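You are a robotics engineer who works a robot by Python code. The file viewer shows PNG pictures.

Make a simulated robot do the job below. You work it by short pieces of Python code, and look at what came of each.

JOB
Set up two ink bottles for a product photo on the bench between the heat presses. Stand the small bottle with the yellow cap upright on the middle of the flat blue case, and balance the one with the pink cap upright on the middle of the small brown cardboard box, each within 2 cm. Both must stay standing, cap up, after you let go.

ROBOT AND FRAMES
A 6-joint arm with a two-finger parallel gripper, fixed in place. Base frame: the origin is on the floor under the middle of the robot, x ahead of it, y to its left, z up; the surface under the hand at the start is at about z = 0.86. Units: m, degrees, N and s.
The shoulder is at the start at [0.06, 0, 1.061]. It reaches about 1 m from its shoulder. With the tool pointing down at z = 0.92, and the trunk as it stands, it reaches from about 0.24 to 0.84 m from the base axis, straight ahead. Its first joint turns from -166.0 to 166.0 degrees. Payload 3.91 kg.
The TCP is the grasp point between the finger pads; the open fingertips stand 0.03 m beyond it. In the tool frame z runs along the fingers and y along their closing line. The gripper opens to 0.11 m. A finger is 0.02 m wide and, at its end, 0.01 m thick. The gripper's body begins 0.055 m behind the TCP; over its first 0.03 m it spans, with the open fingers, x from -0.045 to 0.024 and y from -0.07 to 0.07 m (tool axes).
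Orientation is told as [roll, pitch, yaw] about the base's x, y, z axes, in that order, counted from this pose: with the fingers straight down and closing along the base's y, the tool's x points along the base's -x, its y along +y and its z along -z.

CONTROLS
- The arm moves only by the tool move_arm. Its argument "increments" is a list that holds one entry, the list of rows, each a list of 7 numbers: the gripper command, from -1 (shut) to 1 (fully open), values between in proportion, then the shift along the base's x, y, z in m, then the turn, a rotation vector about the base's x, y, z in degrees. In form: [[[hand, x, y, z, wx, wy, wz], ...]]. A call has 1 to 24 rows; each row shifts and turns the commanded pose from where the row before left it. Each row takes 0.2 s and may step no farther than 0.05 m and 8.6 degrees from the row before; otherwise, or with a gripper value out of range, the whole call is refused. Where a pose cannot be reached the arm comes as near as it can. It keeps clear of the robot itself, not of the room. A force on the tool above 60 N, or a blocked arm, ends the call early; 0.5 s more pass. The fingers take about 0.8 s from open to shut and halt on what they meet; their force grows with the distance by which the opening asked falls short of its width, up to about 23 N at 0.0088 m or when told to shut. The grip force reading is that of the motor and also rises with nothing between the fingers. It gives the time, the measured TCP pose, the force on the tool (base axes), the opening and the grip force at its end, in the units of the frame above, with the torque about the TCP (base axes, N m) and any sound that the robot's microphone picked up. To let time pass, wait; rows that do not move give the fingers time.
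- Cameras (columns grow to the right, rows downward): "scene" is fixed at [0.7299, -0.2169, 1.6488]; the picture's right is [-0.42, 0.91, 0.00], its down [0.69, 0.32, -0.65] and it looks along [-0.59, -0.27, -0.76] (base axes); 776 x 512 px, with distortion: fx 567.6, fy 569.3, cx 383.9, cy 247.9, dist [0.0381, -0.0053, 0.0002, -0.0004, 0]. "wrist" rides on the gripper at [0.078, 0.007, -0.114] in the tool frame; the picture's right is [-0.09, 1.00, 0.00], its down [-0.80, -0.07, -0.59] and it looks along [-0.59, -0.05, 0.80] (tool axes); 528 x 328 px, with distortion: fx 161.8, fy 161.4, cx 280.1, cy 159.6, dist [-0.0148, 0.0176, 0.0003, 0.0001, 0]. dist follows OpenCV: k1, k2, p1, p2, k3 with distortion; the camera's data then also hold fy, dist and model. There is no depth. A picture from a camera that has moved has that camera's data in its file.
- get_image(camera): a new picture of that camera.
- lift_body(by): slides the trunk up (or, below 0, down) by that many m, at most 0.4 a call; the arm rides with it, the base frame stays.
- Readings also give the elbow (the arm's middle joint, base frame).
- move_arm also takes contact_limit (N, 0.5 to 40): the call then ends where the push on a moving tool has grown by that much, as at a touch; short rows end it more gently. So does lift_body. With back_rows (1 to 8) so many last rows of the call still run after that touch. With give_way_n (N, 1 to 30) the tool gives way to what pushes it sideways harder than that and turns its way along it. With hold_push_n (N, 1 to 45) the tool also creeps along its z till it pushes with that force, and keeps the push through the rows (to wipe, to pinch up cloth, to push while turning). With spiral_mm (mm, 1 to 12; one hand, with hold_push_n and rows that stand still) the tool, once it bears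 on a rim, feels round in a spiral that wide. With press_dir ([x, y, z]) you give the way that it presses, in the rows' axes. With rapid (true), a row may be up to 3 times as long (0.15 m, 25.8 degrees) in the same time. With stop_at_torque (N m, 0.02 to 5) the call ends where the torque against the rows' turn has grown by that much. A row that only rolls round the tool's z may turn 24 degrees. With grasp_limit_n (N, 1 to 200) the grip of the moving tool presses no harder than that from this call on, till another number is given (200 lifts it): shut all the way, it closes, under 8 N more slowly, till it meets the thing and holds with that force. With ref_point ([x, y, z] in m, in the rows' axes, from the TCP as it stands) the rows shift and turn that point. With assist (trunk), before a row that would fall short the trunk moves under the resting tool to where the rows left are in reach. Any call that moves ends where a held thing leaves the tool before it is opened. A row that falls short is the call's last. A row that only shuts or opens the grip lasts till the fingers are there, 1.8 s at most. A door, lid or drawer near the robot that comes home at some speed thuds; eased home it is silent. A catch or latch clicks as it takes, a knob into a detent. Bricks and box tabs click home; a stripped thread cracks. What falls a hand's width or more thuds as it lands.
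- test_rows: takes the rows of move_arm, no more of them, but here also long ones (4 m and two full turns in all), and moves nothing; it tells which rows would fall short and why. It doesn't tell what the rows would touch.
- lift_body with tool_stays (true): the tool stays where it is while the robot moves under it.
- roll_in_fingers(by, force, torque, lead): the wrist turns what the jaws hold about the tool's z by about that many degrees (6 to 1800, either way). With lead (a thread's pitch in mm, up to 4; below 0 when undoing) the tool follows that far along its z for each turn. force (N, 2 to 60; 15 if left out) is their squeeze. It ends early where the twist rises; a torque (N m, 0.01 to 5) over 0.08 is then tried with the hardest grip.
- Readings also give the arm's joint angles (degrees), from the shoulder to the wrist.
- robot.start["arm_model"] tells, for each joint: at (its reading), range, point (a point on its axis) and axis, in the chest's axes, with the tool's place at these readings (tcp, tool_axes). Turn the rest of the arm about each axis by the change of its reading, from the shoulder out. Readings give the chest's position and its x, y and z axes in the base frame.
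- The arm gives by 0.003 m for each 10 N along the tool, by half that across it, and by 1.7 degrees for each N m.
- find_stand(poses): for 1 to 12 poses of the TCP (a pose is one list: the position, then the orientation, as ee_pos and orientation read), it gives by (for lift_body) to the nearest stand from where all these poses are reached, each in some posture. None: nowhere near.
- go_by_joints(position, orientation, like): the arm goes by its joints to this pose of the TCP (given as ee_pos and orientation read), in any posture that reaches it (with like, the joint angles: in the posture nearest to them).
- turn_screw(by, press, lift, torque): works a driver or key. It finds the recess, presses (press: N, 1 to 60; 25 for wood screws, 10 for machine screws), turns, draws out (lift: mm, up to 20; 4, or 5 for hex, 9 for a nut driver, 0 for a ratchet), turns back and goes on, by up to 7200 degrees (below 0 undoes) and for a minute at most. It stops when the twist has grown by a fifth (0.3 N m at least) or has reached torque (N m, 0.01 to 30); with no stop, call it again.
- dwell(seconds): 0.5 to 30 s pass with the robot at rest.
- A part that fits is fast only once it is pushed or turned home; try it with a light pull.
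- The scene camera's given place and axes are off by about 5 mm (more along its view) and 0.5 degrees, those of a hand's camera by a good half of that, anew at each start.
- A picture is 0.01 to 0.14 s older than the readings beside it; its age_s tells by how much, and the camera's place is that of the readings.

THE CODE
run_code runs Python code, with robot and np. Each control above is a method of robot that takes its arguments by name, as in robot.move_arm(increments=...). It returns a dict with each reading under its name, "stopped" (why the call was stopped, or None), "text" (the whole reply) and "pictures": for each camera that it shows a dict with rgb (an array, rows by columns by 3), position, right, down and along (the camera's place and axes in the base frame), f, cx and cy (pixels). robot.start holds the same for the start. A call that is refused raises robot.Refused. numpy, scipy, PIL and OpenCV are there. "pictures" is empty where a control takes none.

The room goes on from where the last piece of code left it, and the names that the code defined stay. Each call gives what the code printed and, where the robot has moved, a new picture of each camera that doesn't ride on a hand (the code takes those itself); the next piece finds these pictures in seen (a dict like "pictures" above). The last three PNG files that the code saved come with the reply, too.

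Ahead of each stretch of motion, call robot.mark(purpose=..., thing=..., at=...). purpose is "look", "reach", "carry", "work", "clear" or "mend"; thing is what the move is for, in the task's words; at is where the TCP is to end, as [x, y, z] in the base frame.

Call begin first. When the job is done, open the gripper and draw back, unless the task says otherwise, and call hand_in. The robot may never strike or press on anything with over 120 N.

Request:
begin()

```text
The code runs in /workdir/runs/start0.
clock: 0.0
ee_pos: [-0.0256, -0.3586, 1.2258]
orientation: [0.1, 0.1, -0.1]
contact_force: [0.0, -0.4, 0.6]
wrist_torque: [0.01, -0.02, 0.04]
width: 0.1099
grasp_force: 0.0
joint angles: [93.1, 7.1, 0.0, 85.0, 0.0, 88.0, -93.1]
elbow: [0.0583, -0.0052, 1.4948]
trunk travel left (down, up): [-0.476, 0.064]
chest position: [0.0002, -0.0012, 1.0615]
chest axes: [[1.0, 0.0, 0.0007], [0.0, 1.0, 0.0009], [-0.0007, -0.0009, 1.0]]
at 0 s; pictures: scene
```

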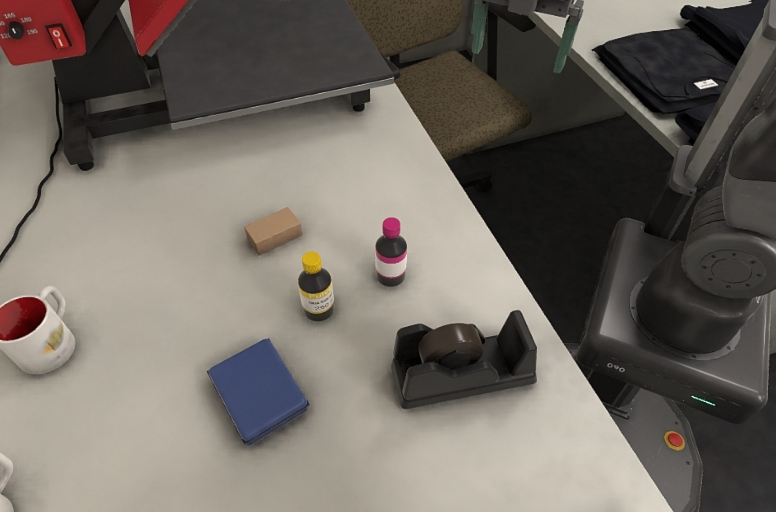

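```python
from PIL import Image
import cv2
print({k:v for k,v in robot.start.items() if k not in('pictures','text')})
s=robot.get_image(camera='scene'); w=robot.get_image(camera='wrist')
S0=s['pictures']['scene']; W0=w['pictures']['wrist']
for P in (S0,W0): print({k:v for k,v in P.items() if k!='rgb'})
Image.fromarray(S0['rgb']).resize((1552,1024),Image.LANCZOS).save('s0.png')
Image.fromarray(W0['rgb']).resize((1584,984),Image.LANCZOS).save('w0.png')
Image.fromarray(S0['rgb'][190:460,190:440]).resize((1250,1350),Image.BICUBIC).save('s0c.png')
```

```text
{'stopped': None, 'clock': 0.0, 'ee_pos': [-0.0256, -0.3586, 1.2258], 'orientation': [0.1, 0.1, -0.1], 'contact_force': [0.0, -0.4, 0.6], 'wrist_torque': [0.01, -0.02, 0.04], 'width': 0.1099, 'grasp_force': 0.0, 'joint angles': [93.1, 7.1, 0.0, 85.0, 0.0, 88.0, -93.1], 'elbow': [0.0583, -0.0052, 1.4948], 'trunk travel left (down, up)': [-0.476, 0.064], 'chest position': [0.0002, -0.0012, 1.0615], 'chest axes': [[1.0, 0.0, 0.0007], [0.0, 1.0, 0.0009], [-0.0007, -0.0009, 1.0]], 'arm_model': {'at': [93.09, 7.09, 0.0, 84.95, 0.0, 87.95, -93.09], 'range': [[-164.0, 164.0], [-84.0, 118.0], [0.0, 0.0], [2.0, 152.0], [-164.0, 164.0], [-115.0, 115.0], [-172.0, 172.0]], 'point': [[0.0606, 0.0008, -0.1799], [0.0607, 0.0009, 0.0001], [0.0599, -0.0149, 0.1281], [0.0608, -0.0022, 0.433], [0.0546, -0.1154, 0.379], [-0.0236, -0.3562, 0.3705], [-0.0236, -0.3563, 0.3005]], 'axis': [[-0.0007, -0.0009, -1.0], [0.9985, -0.054, -0.0006], [0.0, 0.0, 0.0], [0.9985, -0.054, -0.0006], [-0.054, -0.9979, -0.0348], [0.9985, -0.054, -0.0007], [-0.0007, -0.0009, -1.0]], 'slides': [False, False, False, False, False, False, False], 'tcp': [-0.0237, -0.3564, 0.1655], 'tool_axes': [[-1.0, 0.0, 0.0007], [0.0, 1.0, -0.0009], [-0.0007, -0.0009, -1.0]]}}
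{'position': array([ 0.7299, -0.2169,  1.6488]), 'right': array([-0.4179,  0.9085,  0.    ]), 'down': array([ 0.6877,  0.3163, -0.6535]), 'along': array([-0.5937, -0.2731, -0.7569]), 'f': 567.6, 'cx': 383.9, 'cy': 247.9, 'fy': 569.3, 'dist': array([ 0.0381, -0.0053,  0.0002, -0.0004,  0.    ]), 'model': 'radial', 'age_s': 0.083}
{'position': array([-0.1047, -0.3508,  1.3388]), 'right': array([8.90e-02, 9.96e-01, 9.00e-04]), 'down': array([ 0.7999, -0.072 ,  0.5957]), 'along': array([ 0.5934, -0.0523, -0.8032]), 'f': 161.8, 'cx': 280.1, 'cy': 159.6, 'fy': 161.4, 'dist': array([-0.0148,  0.0176,  0.0003,  0.0001,  0.    ]), 'model': 'radial', 'age_s': 0.034}
at 0 s; pictures: s0.png, w0.png, s0c.png
```

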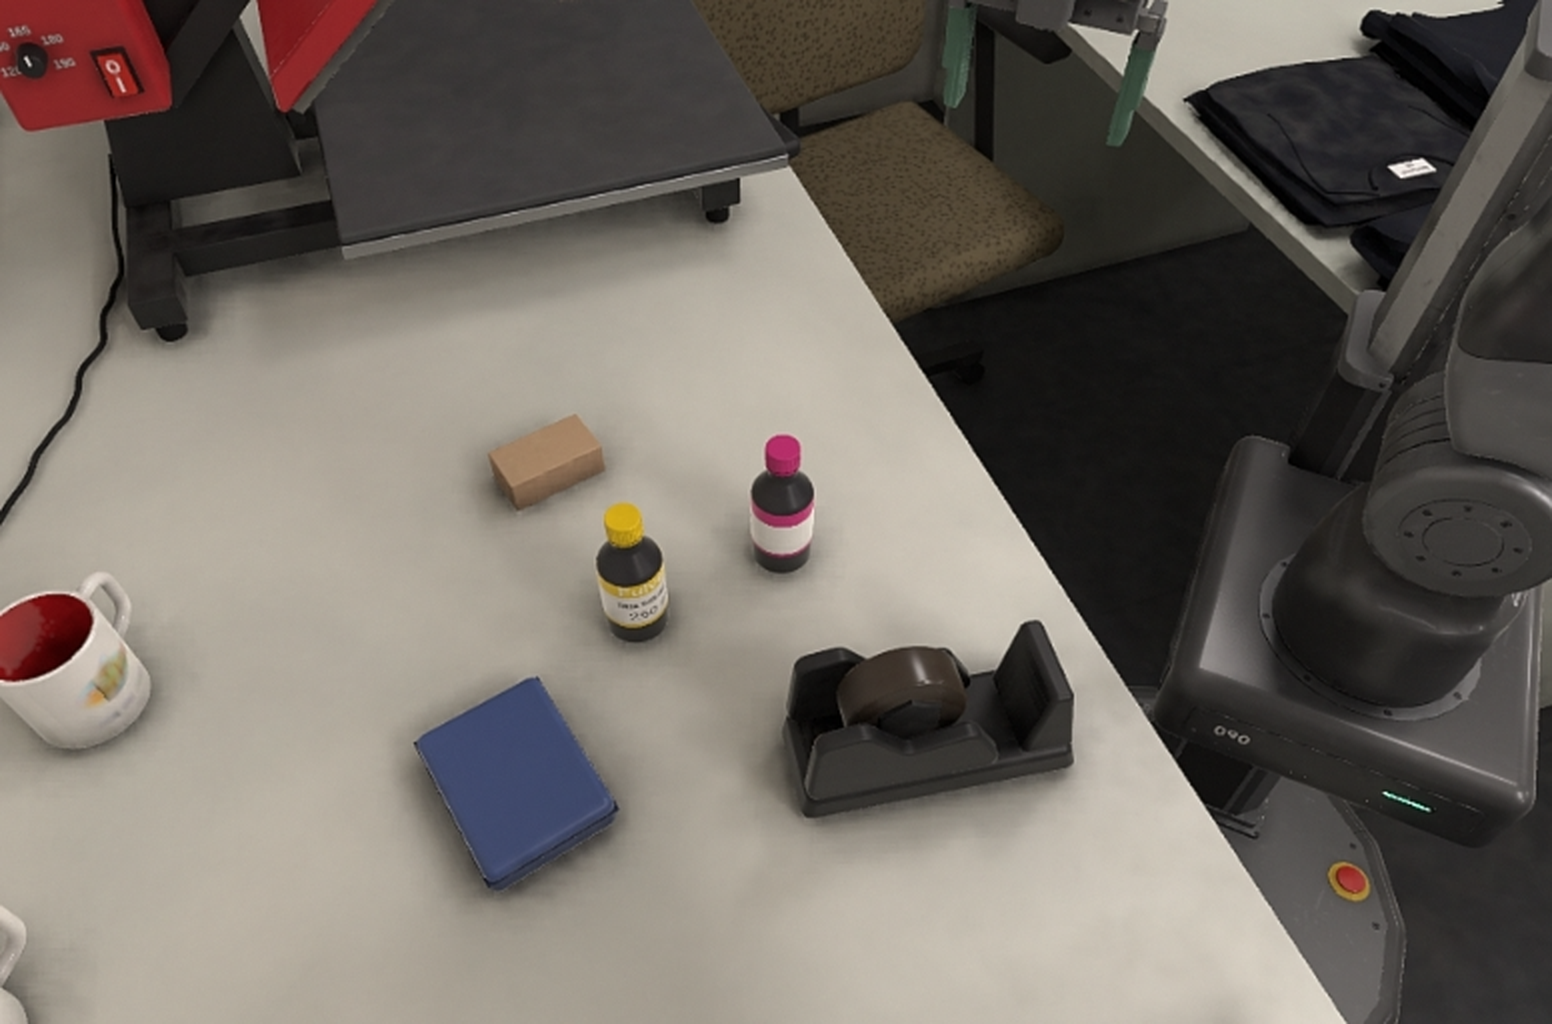

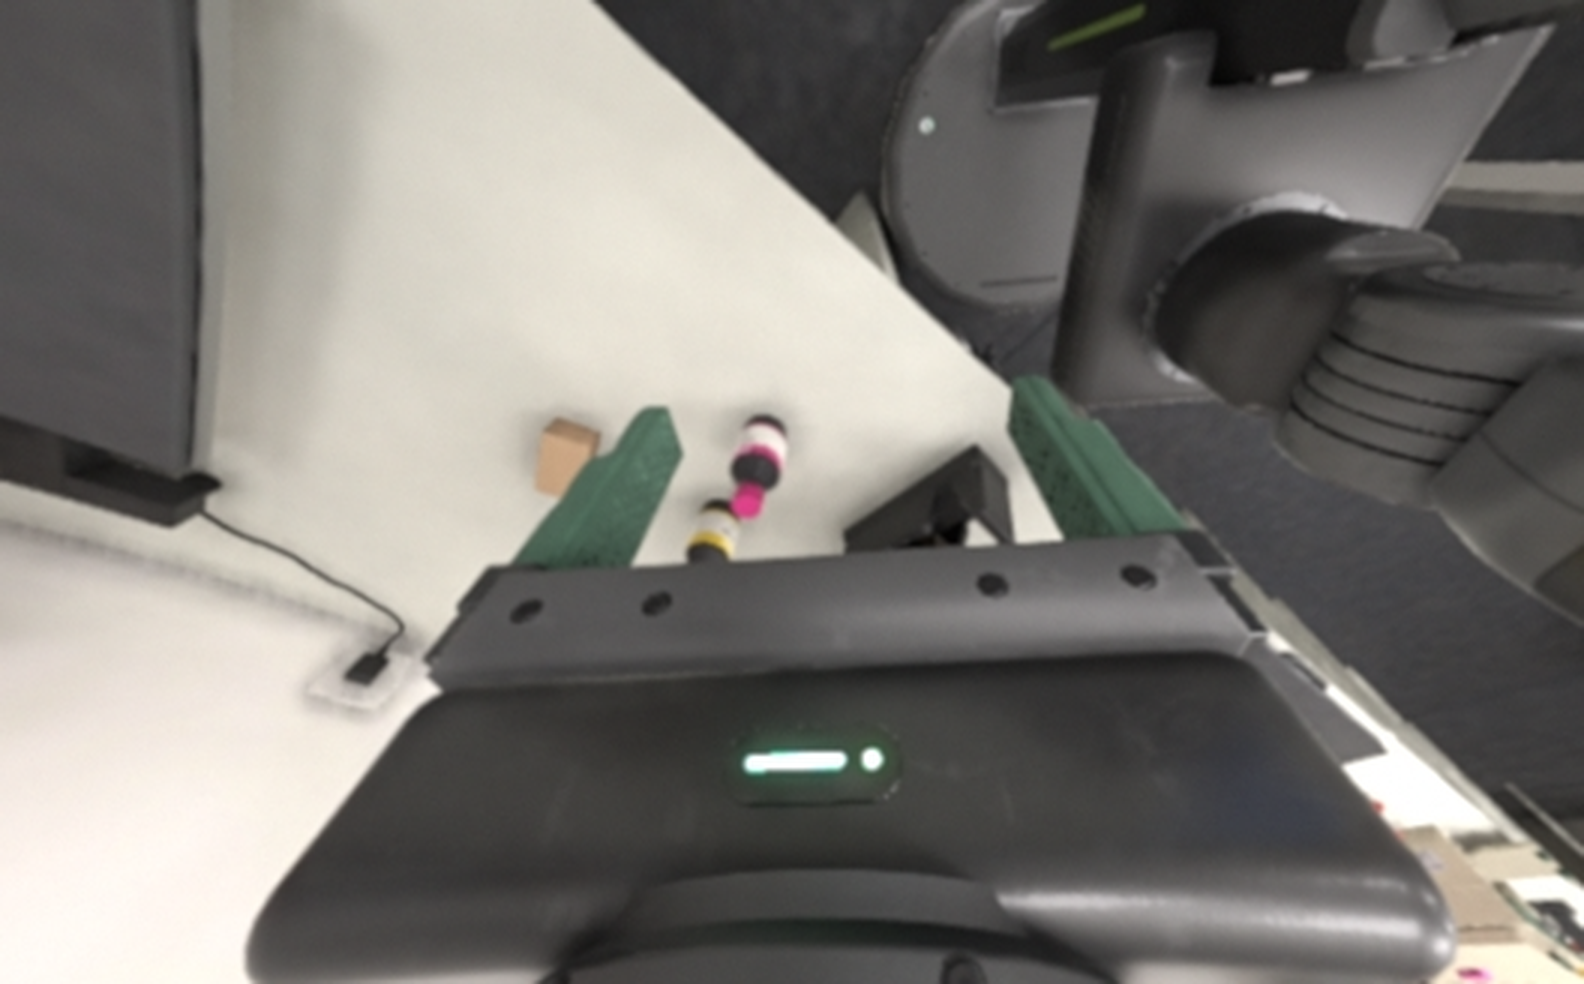

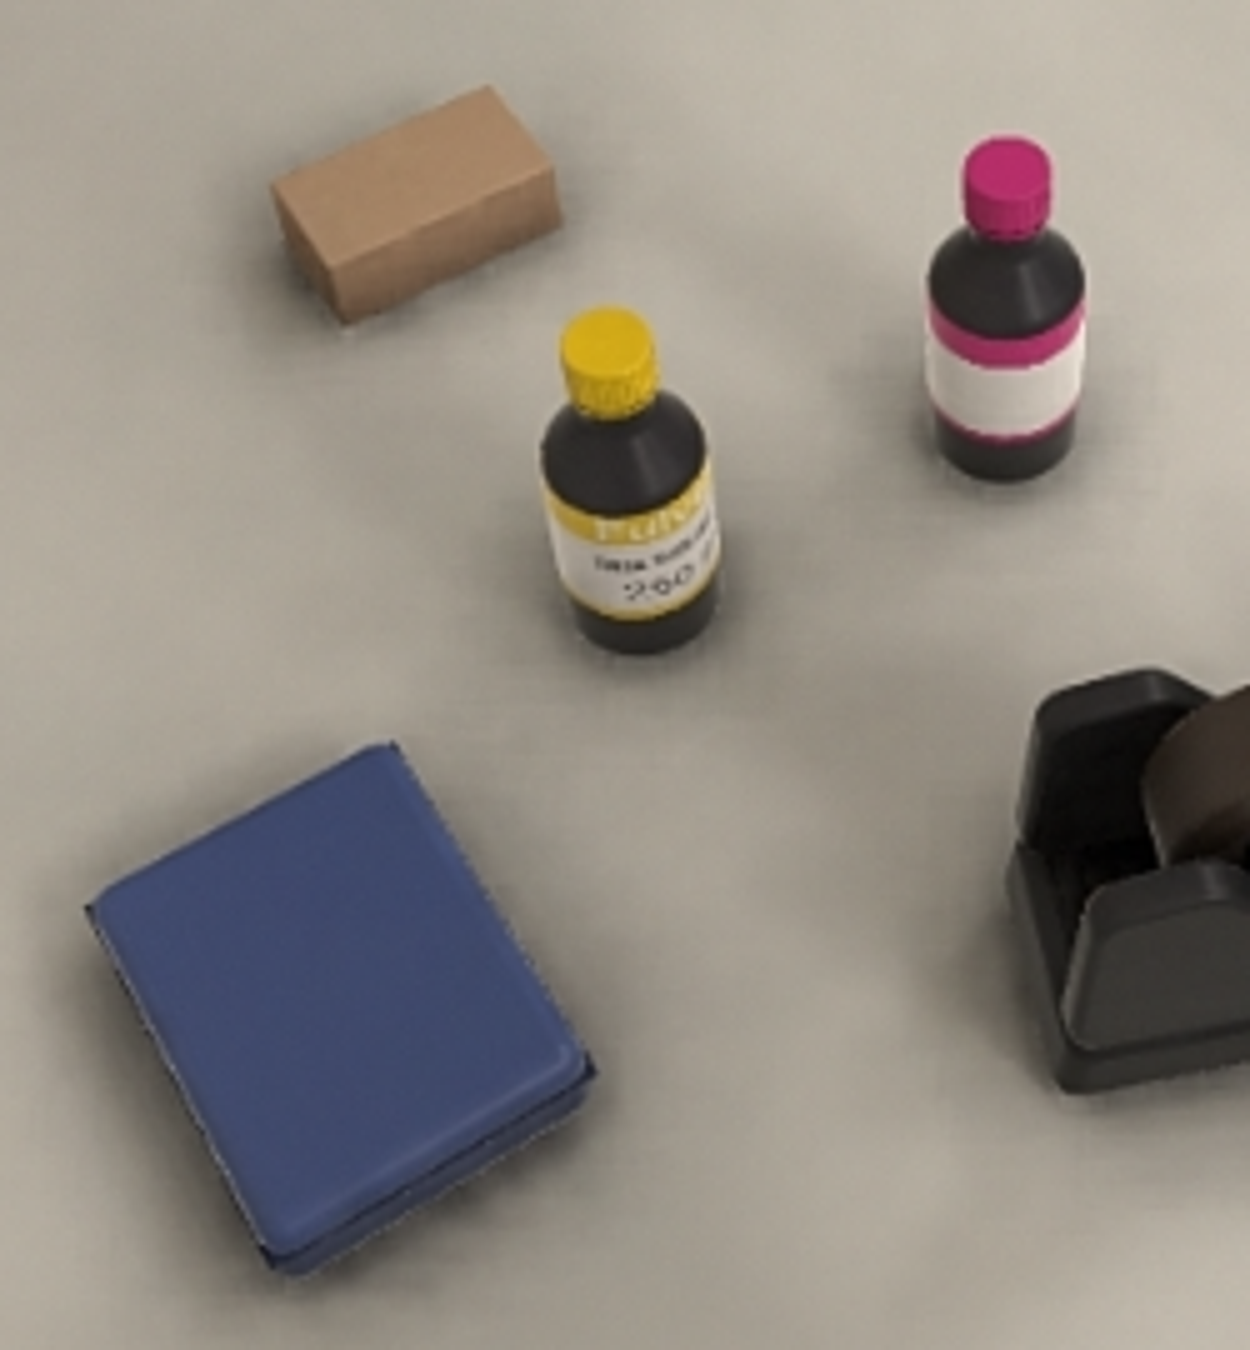

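```python
def Kof(P): return np.array([[P['f'],0,P['cx']],[0,P['fy'],P['cy']],[0,0,1.]])
def Rof(P): return np.array([P['right'],P['down'],P['along']]).T
def ray(P,uv):
    n=cv2.undistortPoints(np.array([[uv]],float),Kof(P),np.array(P['dist'],float))[0,0]
    d=Rof(P)@np.array([n[0],n[1],1]); return np.array(P['position']),d/np.linalg.norm(d)
def onz(P,uv,z):
    o,d=ray(P,uv); return o+d*(z-o[2])/d[2]
def proj(P,X):
    X=np.atleast_2d(np.array(X,float)); c=(X-P['position'])@Rof(P)
    return cv2.projectPoints(c,np.zeros(3),np.zeros(3),Kof(P),np.array(P['dist'],float))[0][:,0]
def tri(*a):
    A=np.zeros((3,3));b=np.zeros(3);rs=[ray(P,uv) for P,uv in a]
    for o,d in rs:
        M=np.eye(3)-np.outer(d,d);A+=M;b+=M@o
    x=np.linalg.solve(A,b); return x,[round(float(np.linalg.norm(np.cross(x-o,d))),4) for o,d in rs]
np.set_printoptions(precision=4,suppress=True)
c=lambda u,v:(u/5+189.5,v/5+189.5)
wv=lambda u,v:(u/3-.5,v/3-.5)
print('pink cap',tri((S0,c(1007,169)),(W0,wv(747,504))))
for n,p in dict(bb1=(345,325),bb2=(563,225),pinkfront=(1004,481),yelfront=(645,654),case1=(290,1278),case2=(588,1108)).items(): print(n,onz(S0,c(*p),0.86))
for z in (.875,.88,.885,.89):
    print(z,[onz(S0,c(*p),z) for p in [(272,186),(490,85),(553,165),(333,268)]])
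    print(z,'case',[onz(S0,c(*p),z) for p in [(85,908),(396,741),(597,1075),(274,1270)]])
for z in (.95,.96,.97,.98): print(z,onz(S0,c(1007,169),z),onz(S0,c(607,341),z))
print('tips',proj(S0,[[-.0256,-.3586+.06,1.1958],[-.0256,-.3586-.06,1.1958]]))
Image.fromarray(W0['rgb'][120:200,160:290]).resize((1300,800),Image.BICUBIC).save('w0c.png')
Image.fromarray(S0['rgb'][0:100,450:600]).resize((1200,800),Image.BICUBIC).save('s0t.png')
```

```text
pink cap (array([ 0.1675, -0.4625,  0.9966]), [0.001, 0.001])
bb1 [ 0.2206 -0.7016  0.86  ]
bb2 [ 0.1451 -0.6545  0.86  ]
pinkfront [ 0.1851 -0.4553  0.86  ]
yelfront [ 0.2995 -0.5338  0.86  ]
case1 [ 0.5231 -0.5231  0.86  ]
case2 [ 0.4448 -0.4721  0.86  ]
0.875 [array([ 0.1844, -0.7538,  0.875 ]), array([ 0.1052, -0.7079,  0.875 ]), array([ 0.1316, -0.6647,  0.875 ]), array([ 0.2092, -0.7111,  0.875 ])]
0.875 case [array([ 0.4576, -0.6371,  0.875 ]), array([ 0.369 , -0.5834,  0.875 ]), array([ 0.4404, -0.4699,  0.875 ]), array([ 0.5269, -0.5225,  0.875 ])]
0.88 [array([ 0.1879, -0.7504,  0.88  ]), array([ 0.1092, -0.7047,  0.88  ]), array([ 0.1355, -0.6618,  0.88  ]), array([ 0.2126, -0.7079,  0.88  ])]
0.88 case [array([ 0.4593, -0.6344,  0.88  ]), array([ 0.3713, -0.5811,  0.88  ]), array([ 0.4422, -0.4682,  0.88  ]), array([ 0.5283, -0.5206,  0.88  ])]
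0.885 [array([ 0.1915, -0.7469,  0.885 ]), array([ 0.1132, -0.7015,  0.885 ]), array([ 0.1393, -0.6589,  0.885 ]), array([ 0.2159, -0.7047,  0.885 ])]
0.885 case [array([ 0.4611, -0.6316,  0.885 ]), array([ 0.3737, -0.5787,  0.885 ]), array([ 0.4441, -0.4666,  0.885 ]), array([ 0.5296, -0.5186,  0.885 ])]
0.89 [array([ 0.195 , -0.7434,  0.89  ]), array([ 0.1173, -0.6984,  0.89  ]), array([ 0.1432, -0.656 ,  0.89  ]), array([ 0.2193, -0.7015,  0.89  ])]
0.89 case [array([ 0.4628, -0.6289,  0.89  ]), array([ 0.376 , -0.5763,  0.89  ]), array([ 0.446, -0.465,  0.89 ]), array([ 0.5309, -0.5166,  0.89  ])]
0.95 [ 0.1271 -0.4812  0.95  ] [ 0.2494 -0.5666  0.95  ]
0.96 [ 0.1357 -0.4774  0.96  ] [ 0.2563 -0.5616  0.96  ]
0.97 [ 0.1443 -0.4736  0.97  ] [ 0.2632 -0.5566  0.97  ]
0.98 [ 0.153  -0.4698  0.98  ] [ 0.27   -0.5516  0.98  ]
tips [[553.3893  72.3449]
 [473.1393  53.7257]]
at 0 s; pictures: w0c.png, s0t.png
```

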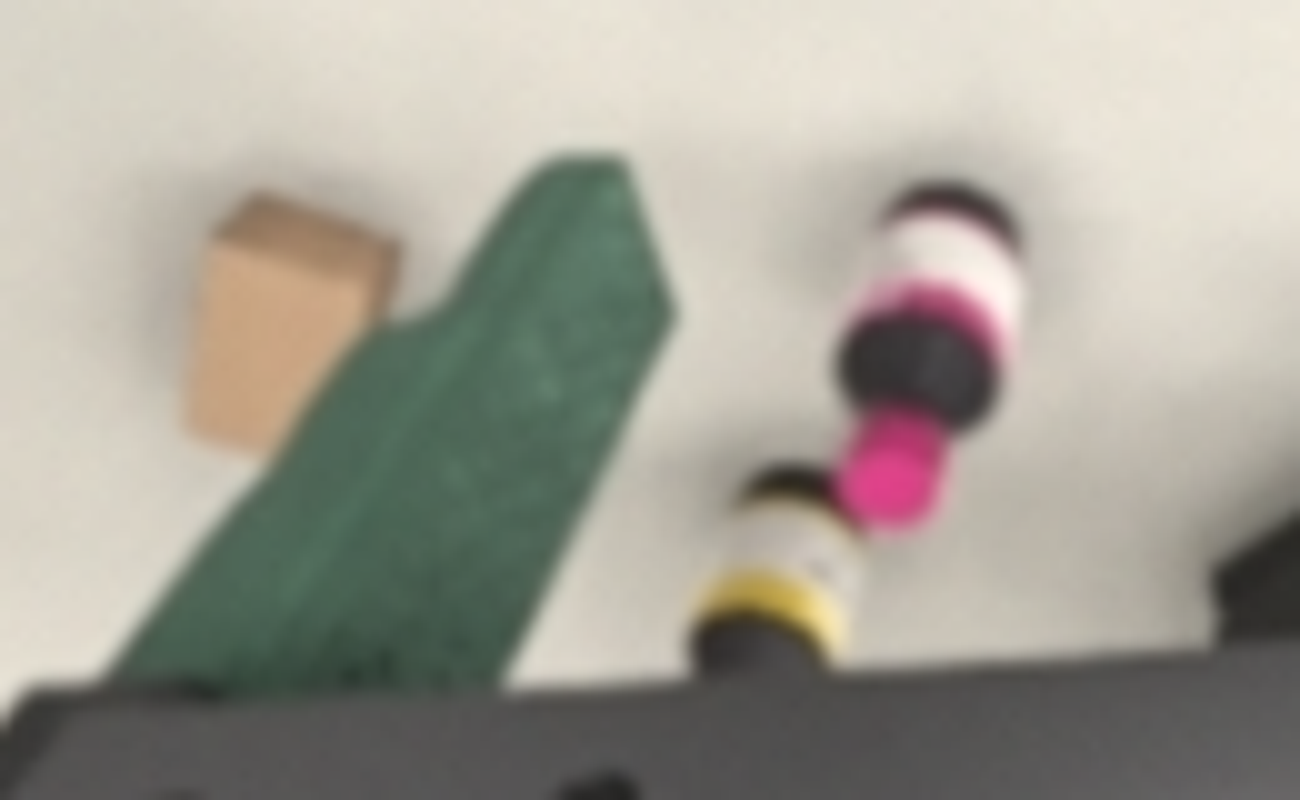

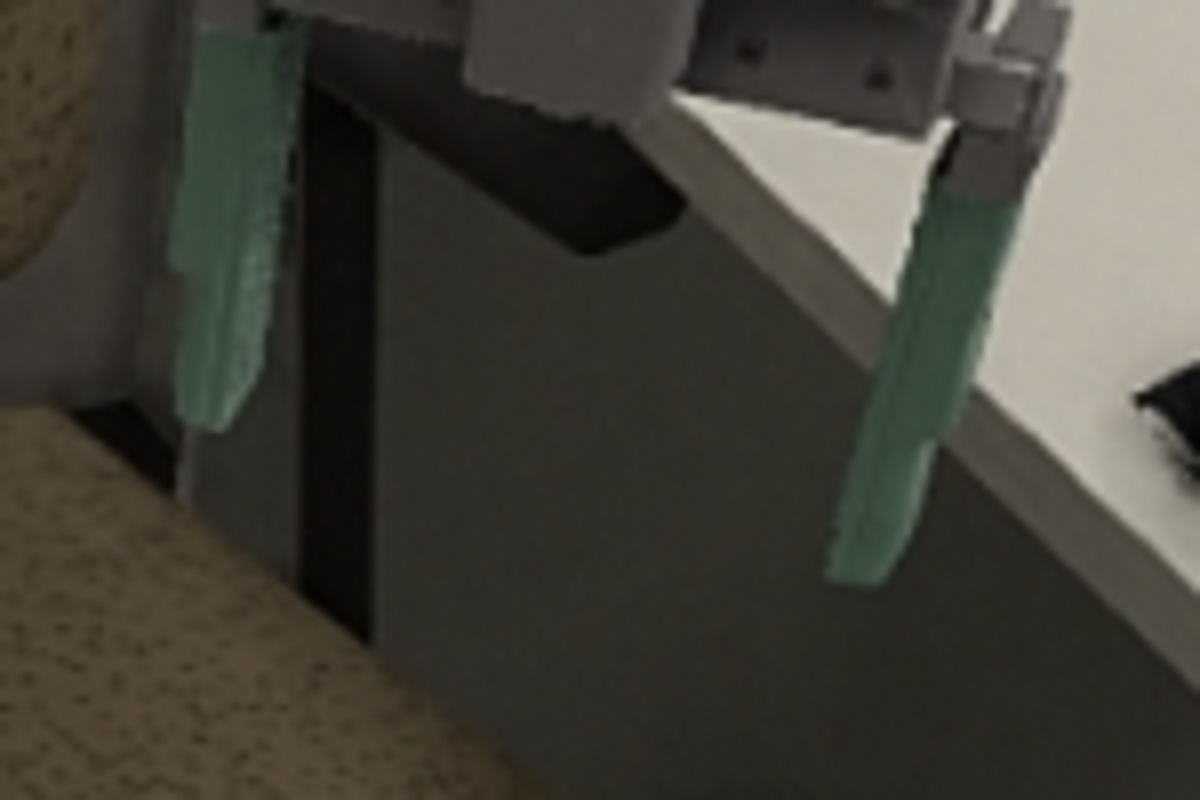

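```python
from scipy.spatial.transform import Rotation as Rot
for n,p,z in [('foot1',(85,166),.86),('foot2',(358,108),.86),('platen1',(172,124),.95),('platen2',(394,78),.95),('red',(143,54),1.05),('red',(143,54),1.15),('tape',(517,312),.96),('tape',(405,409),.86),('tape',(536,383),.86),('mug',(45,355),.86)]: print(n,onz(S0,p,z))
print(tri((S0,(172,124)),(W0,wv(195,470))))
print(robot.find_stand(poses=[[.281,-.543,1.08,0,0,-30],[.281,-.543,.955,0,0,-30],[.452,-.547,.98,0,0,-30],[.452,-.547,1.09,0,0,-30],[.165,-.464,.955,0,0,-30],[.17,-.70,.985,0,0,-30],[.17,-.70,1.11,0,0,-30]]))
def circ(cx,cy,z,r): 
    t=np.linspace(0,2*np.pi,60); return np.c_[cx+r*np.cos(t),cy+r*np.sin(t),np.full(60,z)]
def overlay(P,curves,box,k,name):
    x0,y0,x1,y1=box
    im=np.array(Image.fromarray(P['rgb'][y0:y1,x0:x1]).resize(((x1-x0)*k,(y1-y0)*k),Image.BICUBIC))
    for C in curves:
        q=(proj(P,C)+.5-[x0,y0])*k
        cv2.polylines(im,[np.round(q).astype(np.int32)],True,(0,255,0),1)
    Image.fromarray(im).save(name)
def bottle(x,y,z0=.86): return [circ(x,y,z0+h,r) for h,r in [(0.002,.025),(.088,.025),(.116,.0135),(.135,.013)]]
overlay(S0,bottle(.1655,-.464)+bottle(.280,-.544),(280,205,430,330),8,'o.png')
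def rows_path(r,pts,yaw,n,grip,prof=None):
    """smooth path through pts (bezier control points) from the measured pose"""
    C=np.array([r['ee_pos']]+list(pts),float)
    from math import comb
    m=len(C)-1; u=np.linspace(0,1,400)
    B=sum(comb(m,i)*((1-u)**(m-i)*u**i)[:,None]*C[i] for i in range(m+1))
    L=np.r_[0,np.cumsum(np.linalg.norm(np.diff(B,axis=0),axis=1))]
    t=np.linspace(0,1,n+1); s=(1-np.cos(np.pi*t))/2
    Pp=np.array([np.interp(s*L[-1],L,B[:,j]) for j in range(3)]).T
    rv=(Rot.from_euler('xyz',[0,0,yaw],degrees=True)*Rot.from_euler('xyz',r['orientation'],degrees=True).inv()).as_rotvec(degrees=True) if yaw is not None else np.zeros(3)
    g=np.broadcast_to(grip,(n,))
    return [[float(g[i]),*map(float,Pp[i+1]-Pp[i]),*map(float,rv*(s[i+1]-s[i]))] for i in range(n)]
rows=rows_path(robot.start,[[.24,-.52,1.18],[.280,-.545,1.06]],-30,15,1)
print(robot.test_rows(increments=[rows])['text'])
```

```text
foot1 [ 0.1667 -1.157   0.86  ]
foot2 [-0.2528 -0.7351  0.86  ]
platen1 [ 0.0631 -0.9867  0.95  ]
platen2 [-0.2711 -0.653   0.95  ]
red [ 0.0046 -1.0661  1.05  ]
red [ 0.1257 -0.9243  1.15  ]
tape [ 0.2203 -0.2377  0.96  ]
tape [ 0.3819 -0.3428  0.86  ]
tape [ 0.2601 -0.1788  0.86  ]
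mug [ 0.532  -0.8899  0.86  ]
(array([ 0.0975, -0.9458,  0.982 ]), [0.0039, 0.0039])
{'stopped': None, 'text': 'by: None', 'by': None, 'pictures': {}}
every row is in reach
at 0 s; pictures: scene, o.png
```

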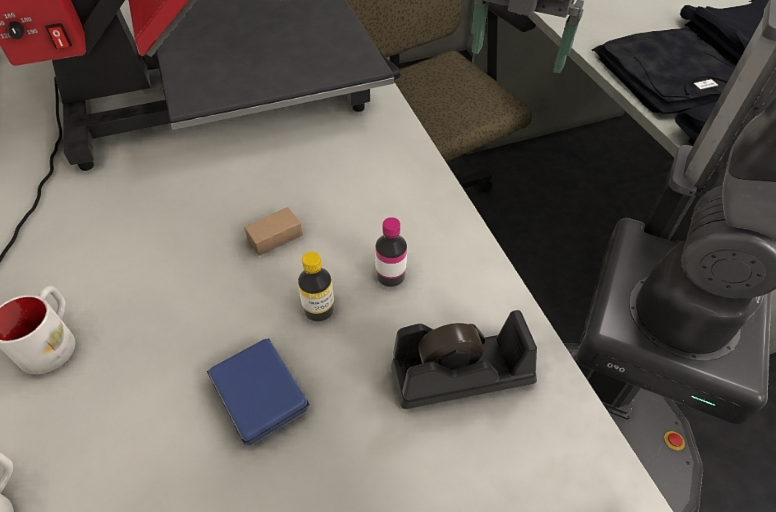

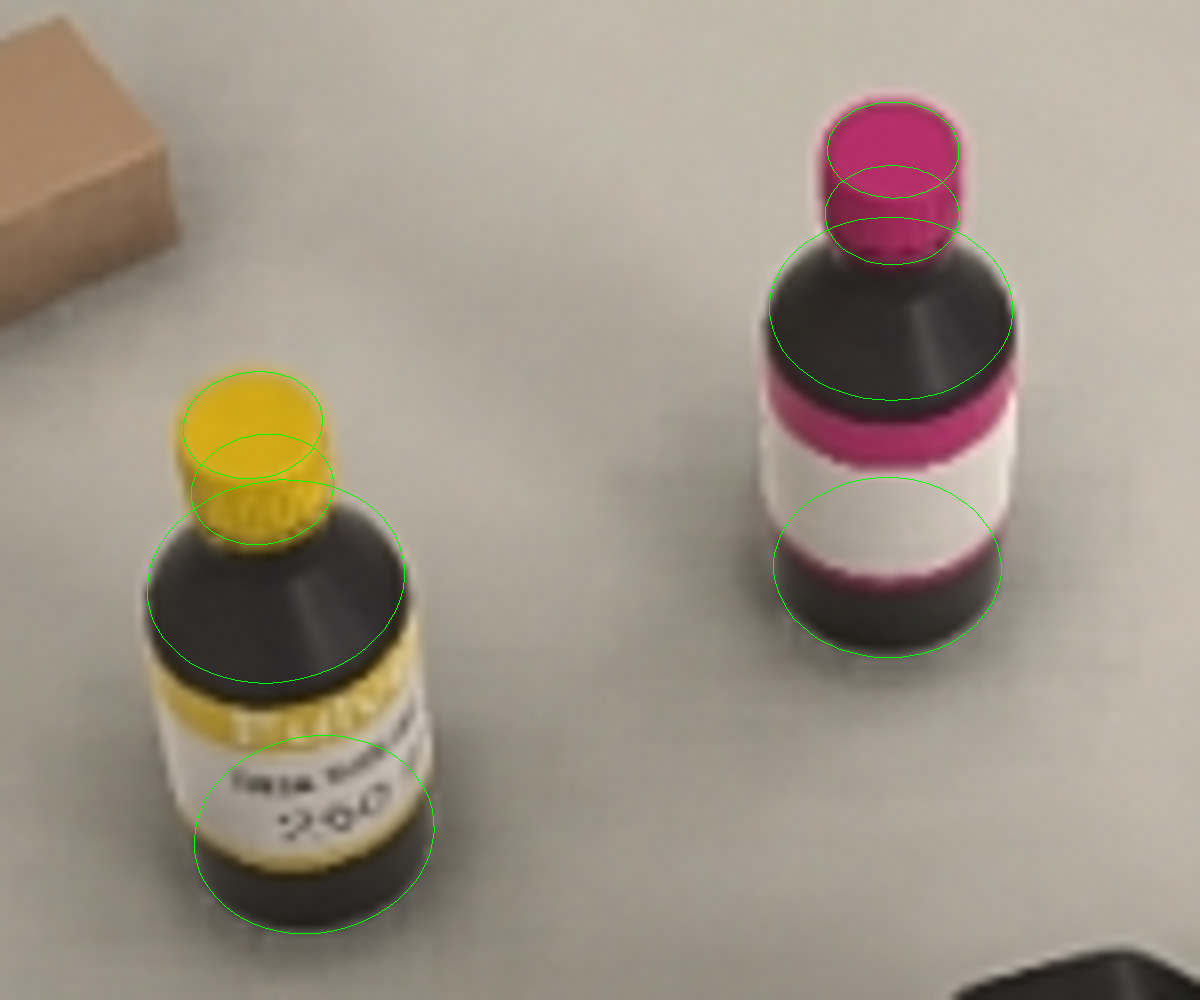

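```python
p0=np.array(robot.start['ee_pos'])
for p in [[.281,-.543,1.08],[.281,-.543,.95],[.452,-.547,.975],[.452,-.547,1.09],[.165,-.464,.95],[.17,-.70,.985],[.17,-.70,1.11]]:
    print(p,robot.find_stand(poses=[p+[0,0,-30]])['text'],'|',robot.test_rows(increments=[[[1,*map(float,np.array(p)-p0),0,0,-30]]])['text'])
```

```text
[0.281, -0.543, 1.08] by: 0.0 | every row is in reach
[0.281, -0.543, 0.95] by: 0.0 | every row is in reach
[0.452, -0.547, 0.975] by: 0.0 | every row is in reach
[0.452, -0.547, 1.09] by: 0.0 | every row is in reach
[0.165, -0.464, 0.95] by: 0.0 | every row is in reach
[0.17, -0.7, 0.985] by: 0.0 | every row is in reach
[0.17, -0.7, 1.11] by: None | every row is in reach
at 0 s; pictures: scene
```

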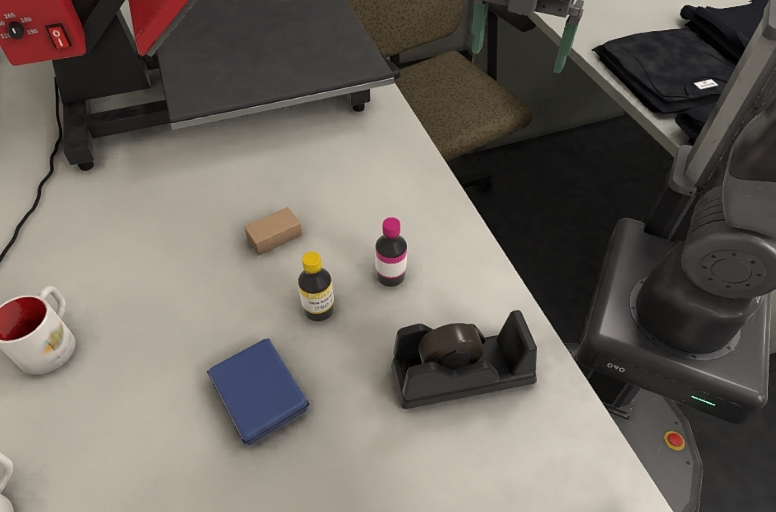

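```python
robot.mark(purpose='reach',thing='small bottle with the yellow cap',at=[.281,-.545,.95])
r=robot.move_arm(increments=[rows]); print(r['text'])
W1=robot.get_image(camera='wrist')['pictures']['wrist']
S1=robot.get_image(camera='scene')['pictures']['scene']; r1=r
Image.fromarray(W1['rgb']).resize((1584,984),Image.LANCZOS).save('w1.png')
overlay(W1,bottle(.1655,-.464)+bottle(.280,-.544),(110,0,370,200),6,'o.png')
```

```text
clock: 4.0
ee_pos: [0.2823, -0.5424, 1.0613]
orientation: [-0.1, 0.1, -29.9]
contact_force: [-0.4, -0.3, 0.2]
wrist_torque: [0.04, -0.01, 0.01]
width: 0.1099
grasp_force: 0.1
joint angles: [61.3, 41.6, 0.0, 64.7, -0.1, 73.6, -31.4]
elbow: [0.1792, -0.2156, 1.4156]
joints allow a turn about the tool's z of: [200.0, -140.0]
trunk travel left (down, up): [-0.476, 0.064]
chest position: [-0.0006, -0.0024, 1.0618]
chest axes: [[1.0, 0.0, -0.0003], [0.0, 1.0, 0.0017], [0.0003, -0.0017, 1.0]]
at 4 s; pictures: scene, w1.png, o.png
```

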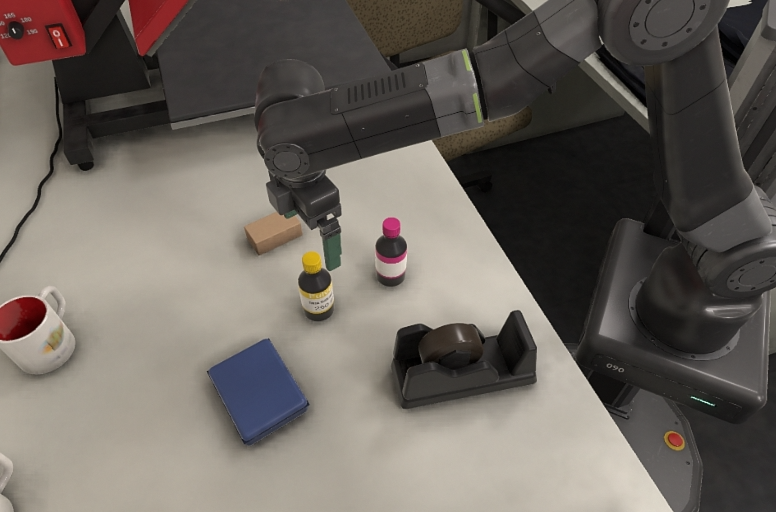

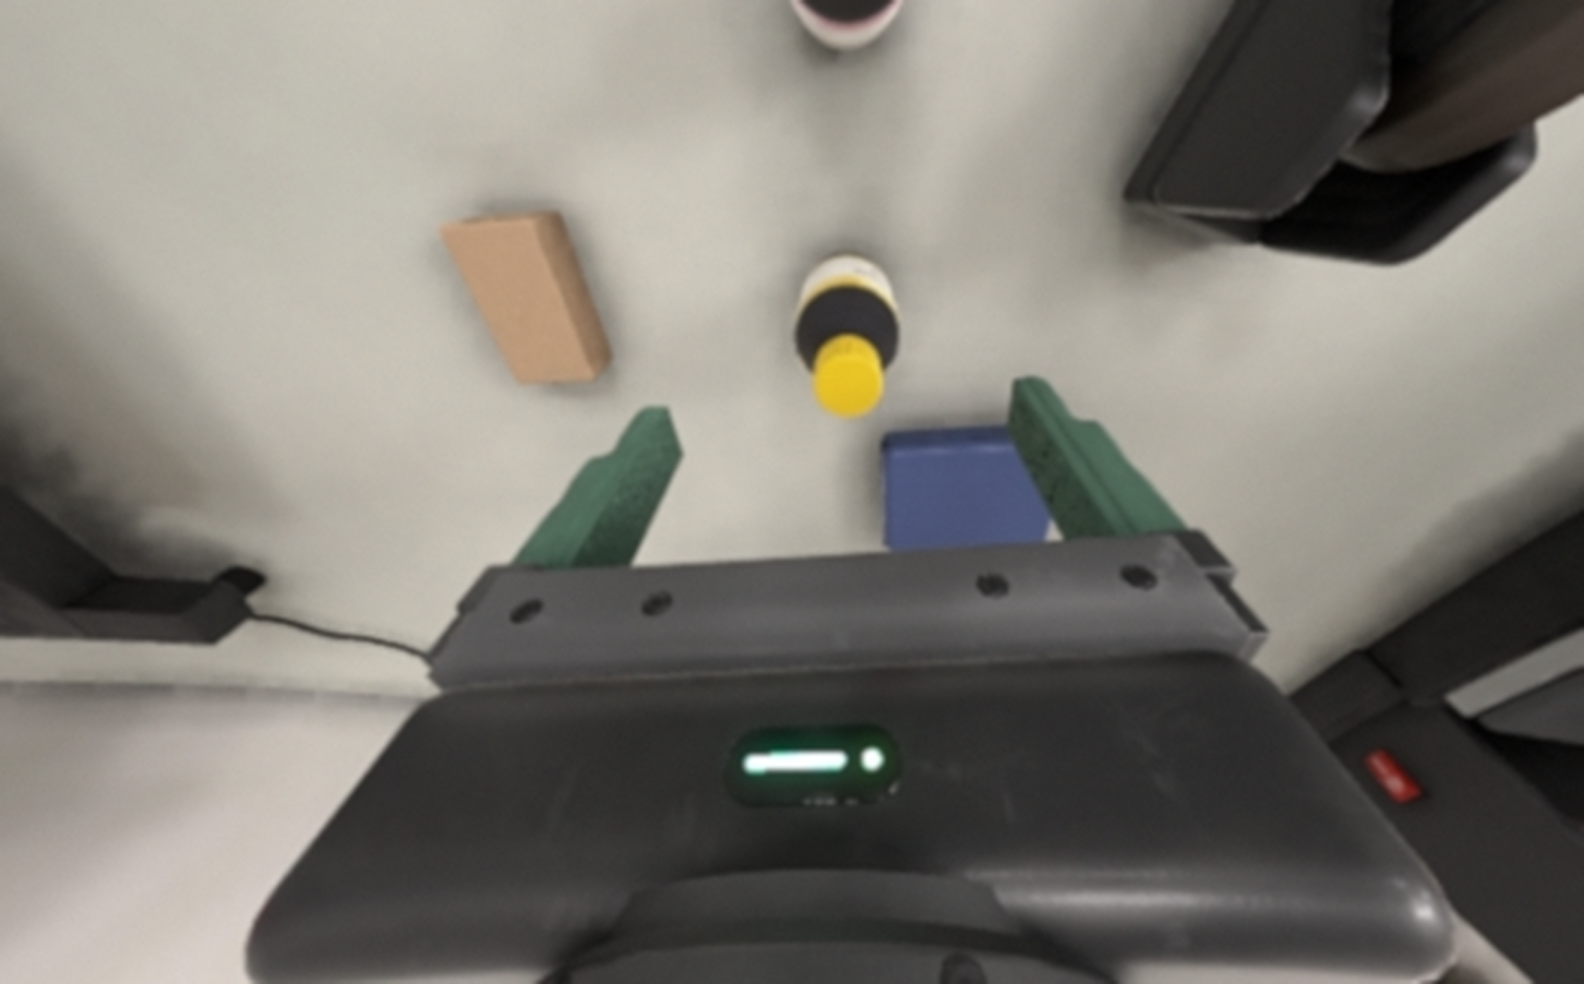

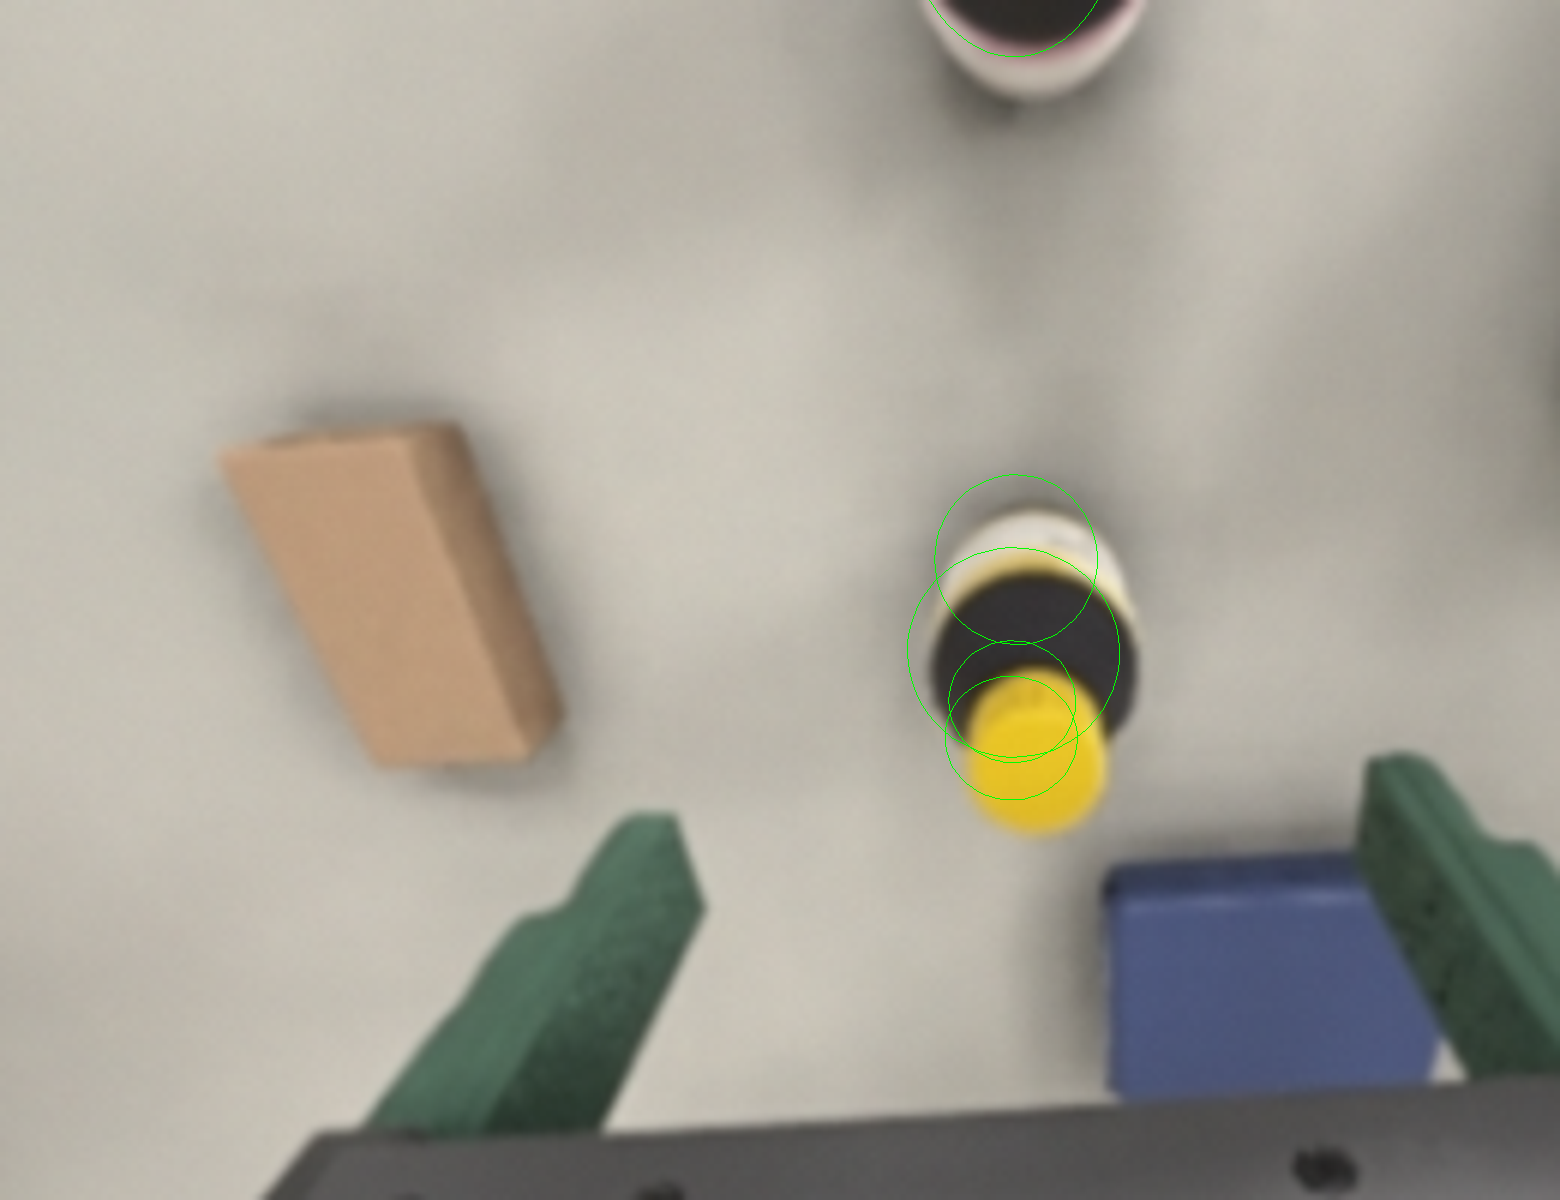

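```python
from scipy.optimize import least_squares
o1=lambda u,v:(u/6+109.5,v/6-.5)
o0=lambda u,v:(u/10+159.5,v/10+119.5)
R0=np.diag([-1.,1,-1])
def toolpt(r,p): return np.array(r['ee_pos'])+Rot.from_euler('xyz',r['orientation'],degrees=True).as_matrix()@R0@np.array(p)
def corr(P,d):
    Q=dict(P); R=Rof(P); Q['position']=P['position']+R@d[:3]; R2=R@Rot.from_rotvec(d[3:]).as_matrix()
    Q['right'],Q['down'],Q['along']=R2.T; return Q
def rect(b,sx,sy,z):
    a=b[2]; return np.array([b[0]+sx*b[3]/2*np.cos(a)-sy*b[4]/2*np.sin(a),b[1]+sx*b[3]/2*np.sin(a)+sy*b[4]/2*np.cos(a),z])
# x: 0:6 scene,6:12 wrist,12 table,13:19 box,19:25 case,25:27 yellow,27:29 pink,29 cap z
x0=np.r_[np.zeros(12),.86,.17,-.70,-.52,.088,.049,.892,.455,-.545,1.02,.133,.102,.88,.283,-.543,.168,-.463,.996]
B=lambda sx,sy,top:(lambda x:rect(x[13:19],sx,sy,x[18] if top else x[12]))
Cs=lambda sx,sy:(lambda x:rect(x[19:25],sx,sy,x[24]))
Y=lambda x:np.r_[x[25:27],x[29]]; Pk=lambda x:np.r_[x[27:29],x[29]]
T=lambda r,p:(lambda x:toolpt(r,p))
def front(i):
    def f(x):
        d=S0['position'][:2]-x[i:i+2]; d/=np.linalg.norm(d); return np.r_[x[i:i+2]+.0235*d,x[12]+.001]
    return f
obs=[(S0,0,c(272,186),B(1,-1,1),.5),(S0,0,c(490,85),B(-1,-1,1),.5),(S0,0,c(553,165),B(-1,1,1),.5),(S0,0,c(333,268),B(1,1,1),.5),(S0,0,c(345,325),B(1,1,0),.5),(S0,0,c(563,225),B(-1,1,0),.5),
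(W1,1,o1(215,455),B(-1,-1,1),.6),(W1,1,o1(405,437),B(-1,1,1),.8),(W1,1,o1(527,762),B(1,1,1),.6),(W1,1,o1(377,770),B(1,-1,1),.6),(W1,1,o1(458,421),B(-1,1,0),.6),(W1,1,o1(567,718),B(1,1,0),.6),
(W0,1,o0(210,238),B(-1,-1,1),.7),(W0,1,o0(183,432),B(1,-1,1),.7),(W0,1,o0(260,188),B(-1,-1,0),.7),(W0,1,o0(405,240),B(-1,1,0),.7),
(S0,0,c(85,908),Cs(-1,-1),.6),(S0,0,c(396,741),Cs(-1,1),.6),(S0,0,c(597,1075),Cs(1,1),.6),(S0,0,c(274,1270),Cs(1,-1),.6),(W1,1,o1(1103,888),Cs(-1,1),1),(W1,1,o1(1108,1088),Cs(-1,-1),1),
(S0,0,c(607,340),Y,.4),(S0,0,c(1007,168),Pk,.4),(W1,1,o1(1038,769),Y,.4),(W0,1,o0(886,487),Pk,.5),
(S0,0,c(1004,481),front(27),.7),(S0,0,c(648,654),front(25),1),
(S0,0,(556.6,72),T(robot.start,[0,.059,.03]),1),(S0,0,(474.9,52.9),T(robot.start,[0,-.059,.03]),1),
(W1,1,o1(677,815),T(r1,[.004,-.055,.03]),1.5),(W1,1,o1(1368,760),T(r1,[.004,.055,.03]),1.5)]
sig=np.r_[.003,.003,.006,[np.radians(.4)]*3,.002,.002,.003,[np.radians(.25)]*3]
def res(x):
    out=[(proj(corr(P,x[6*k:6*k+6]),f(x))[0]-uv)/s for P,k,uv,f,s in obs]
    return np.r_[np.concatenate(out),x[:12]/sig,(x[12]-.86)/.004]
sol=least_squares(res,x0,x_scale=.01); X=sol.x
sd=np.sqrt(np.diag(np.linalg.inv(sol.jac.T@sol.jac)))
def show(X): print('scene',X[:6],'\nwrist',X[6:12],'\ntable',X[12],'\nbox',X[13:19],'\ncase',X[19:25],'\nY',X[25:27],'P',X[27:29],X[29:])
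show(X); print(sd); print(np.round(sol.fun,1))
overlay(corr(S1,X[:6]),[[toolpt(r1,[a,b,.03]) for a,b in [(-.01,.055),(.01,.055),(.01,.065),(-.01,.065)]]],(280,205,380,330),8,'o.png')
```

```text
scene [-0.0006 -0.0001 -0.0097 -0.0063 -0.0043 -0.0067] 
wrist [ 0.001   0.0025 -0.     -0.0014 -0.0055 -0.0005] 
table 0.8624220371630464 
box [ 0.1844 -0.6978 -0.5411  0.089   0.0485  0.8952] 
case [ 0.4623 -0.5492  1.0288  0.1331  0.1017  0.8829] 
Y [ 0.2903 -0.5447] P [ 0.1748 -0.4651] [0.996]
[0.0024 0.0026 0.0028 0.0029 0.0026 0.0026 0.001  0.001  0.0017 0.0033
 0.0026 0.0032 0.0023 0.0012 0.0013 0.0066 0.0007 0.0008 0.0023 0.0015
 0.0015 0.0059 0.0011 0.001  0.0028 0.001  0.0009 0.0012 0.001  0.0016]
[-0.1 -0.8  0.4  0.6  0.   0.3 -1.1  0.1  0.3  1.  -0.1  0.2  0.1 -0.6
 -1.4  0.6  0.2 -1.1  0.4 -0.6  0.1  0.2  0.2 -0.2 -0.5  0.2 -0.3  0.6
 -0.7  0.2 -0.3  0.5  0.3 -0.5 -0.8  0.5  0.6 -0.2 -0.4  0.1  0.3 -0.9
  0.3  0.3 -0.2  0.3  0.1  0.  -0.   0.2  0.5  0.4 -0.4 -0.7  1.1 -0.9
 -1.3 -0.8  2.3 -0.3  2.1  0.9 -0.9  1.1 -0.2 -0.  -1.6 -0.9 -0.6 -1.
  0.5  1.2 -0.  -0.3 -1.3 -0.1  0.6]
at 4 s; pictures: o.png
```

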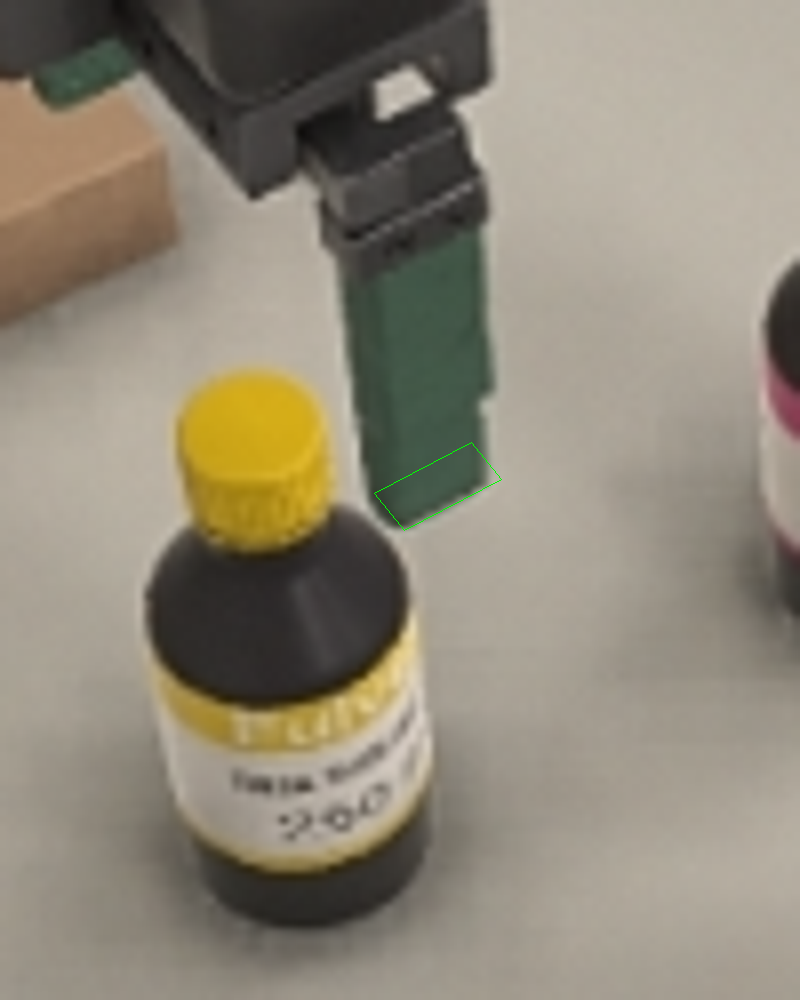

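```python
robot.mark(purpose='reach',thing='small bottle with the yellow cap',at=[.290,-.5447,.949])
rows=rows_path(r,[[.290,-.5447,1.02],[.290,-.5447,.949]],-30,8,np.linspace(1,.4,8))
r=robot.move_arm(increments=[rows]); print(r['text'])
W2=robot.get_image(camera='wrist')['pictures']['wrist']
S2=robot.get_image(camera='scene')['pictures']['scene']; r2=r
def bottle(x,y,z0=.862): return [circ(x,y,z0+h,r) for h,r in [(0.002,.024),(.084,.025),(.115,.0135),(.134,.0135)]]
overlay(corr(W2,X[6:12]),bottle(*X[25:27]),(110,0,400,220),5,'o.png')
overlay(corr(S2,X[:6]),bottle(*X[25:27]),(250,205,400,345),7,'o2.png')
```

```text
clock: 6.1
ee_pos: [0.2884, -0.5455, 0.9483]
orientation: [-0.2, 0.1, -29.8]
contact_force: [-0.6, 0.0, -0.5]
wrist_torque: [-0.02, 0.01, 0.0]
width: 0.0768
grasp_force: 0.1
joint angles: [60.9, 50.0, 0.0, 69.6, -0.1, 60.3, -31.0]
elbow: [0.2041, -0.2582, 1.3768]
joints allow a turn about the tool's z of: [200.0, -140.0]
trunk travel left (down, up): [-0.476, 0.064]
chest position: [-0.0004, -0.0026, 1.0618]
chest axes: [[1.0, 0.0, -0.0005], [0.0, 1.0, 0.002], [0.0005, -0.002, 1.0]]
at 6 s; pictures: scene, o.png, o2.png
```

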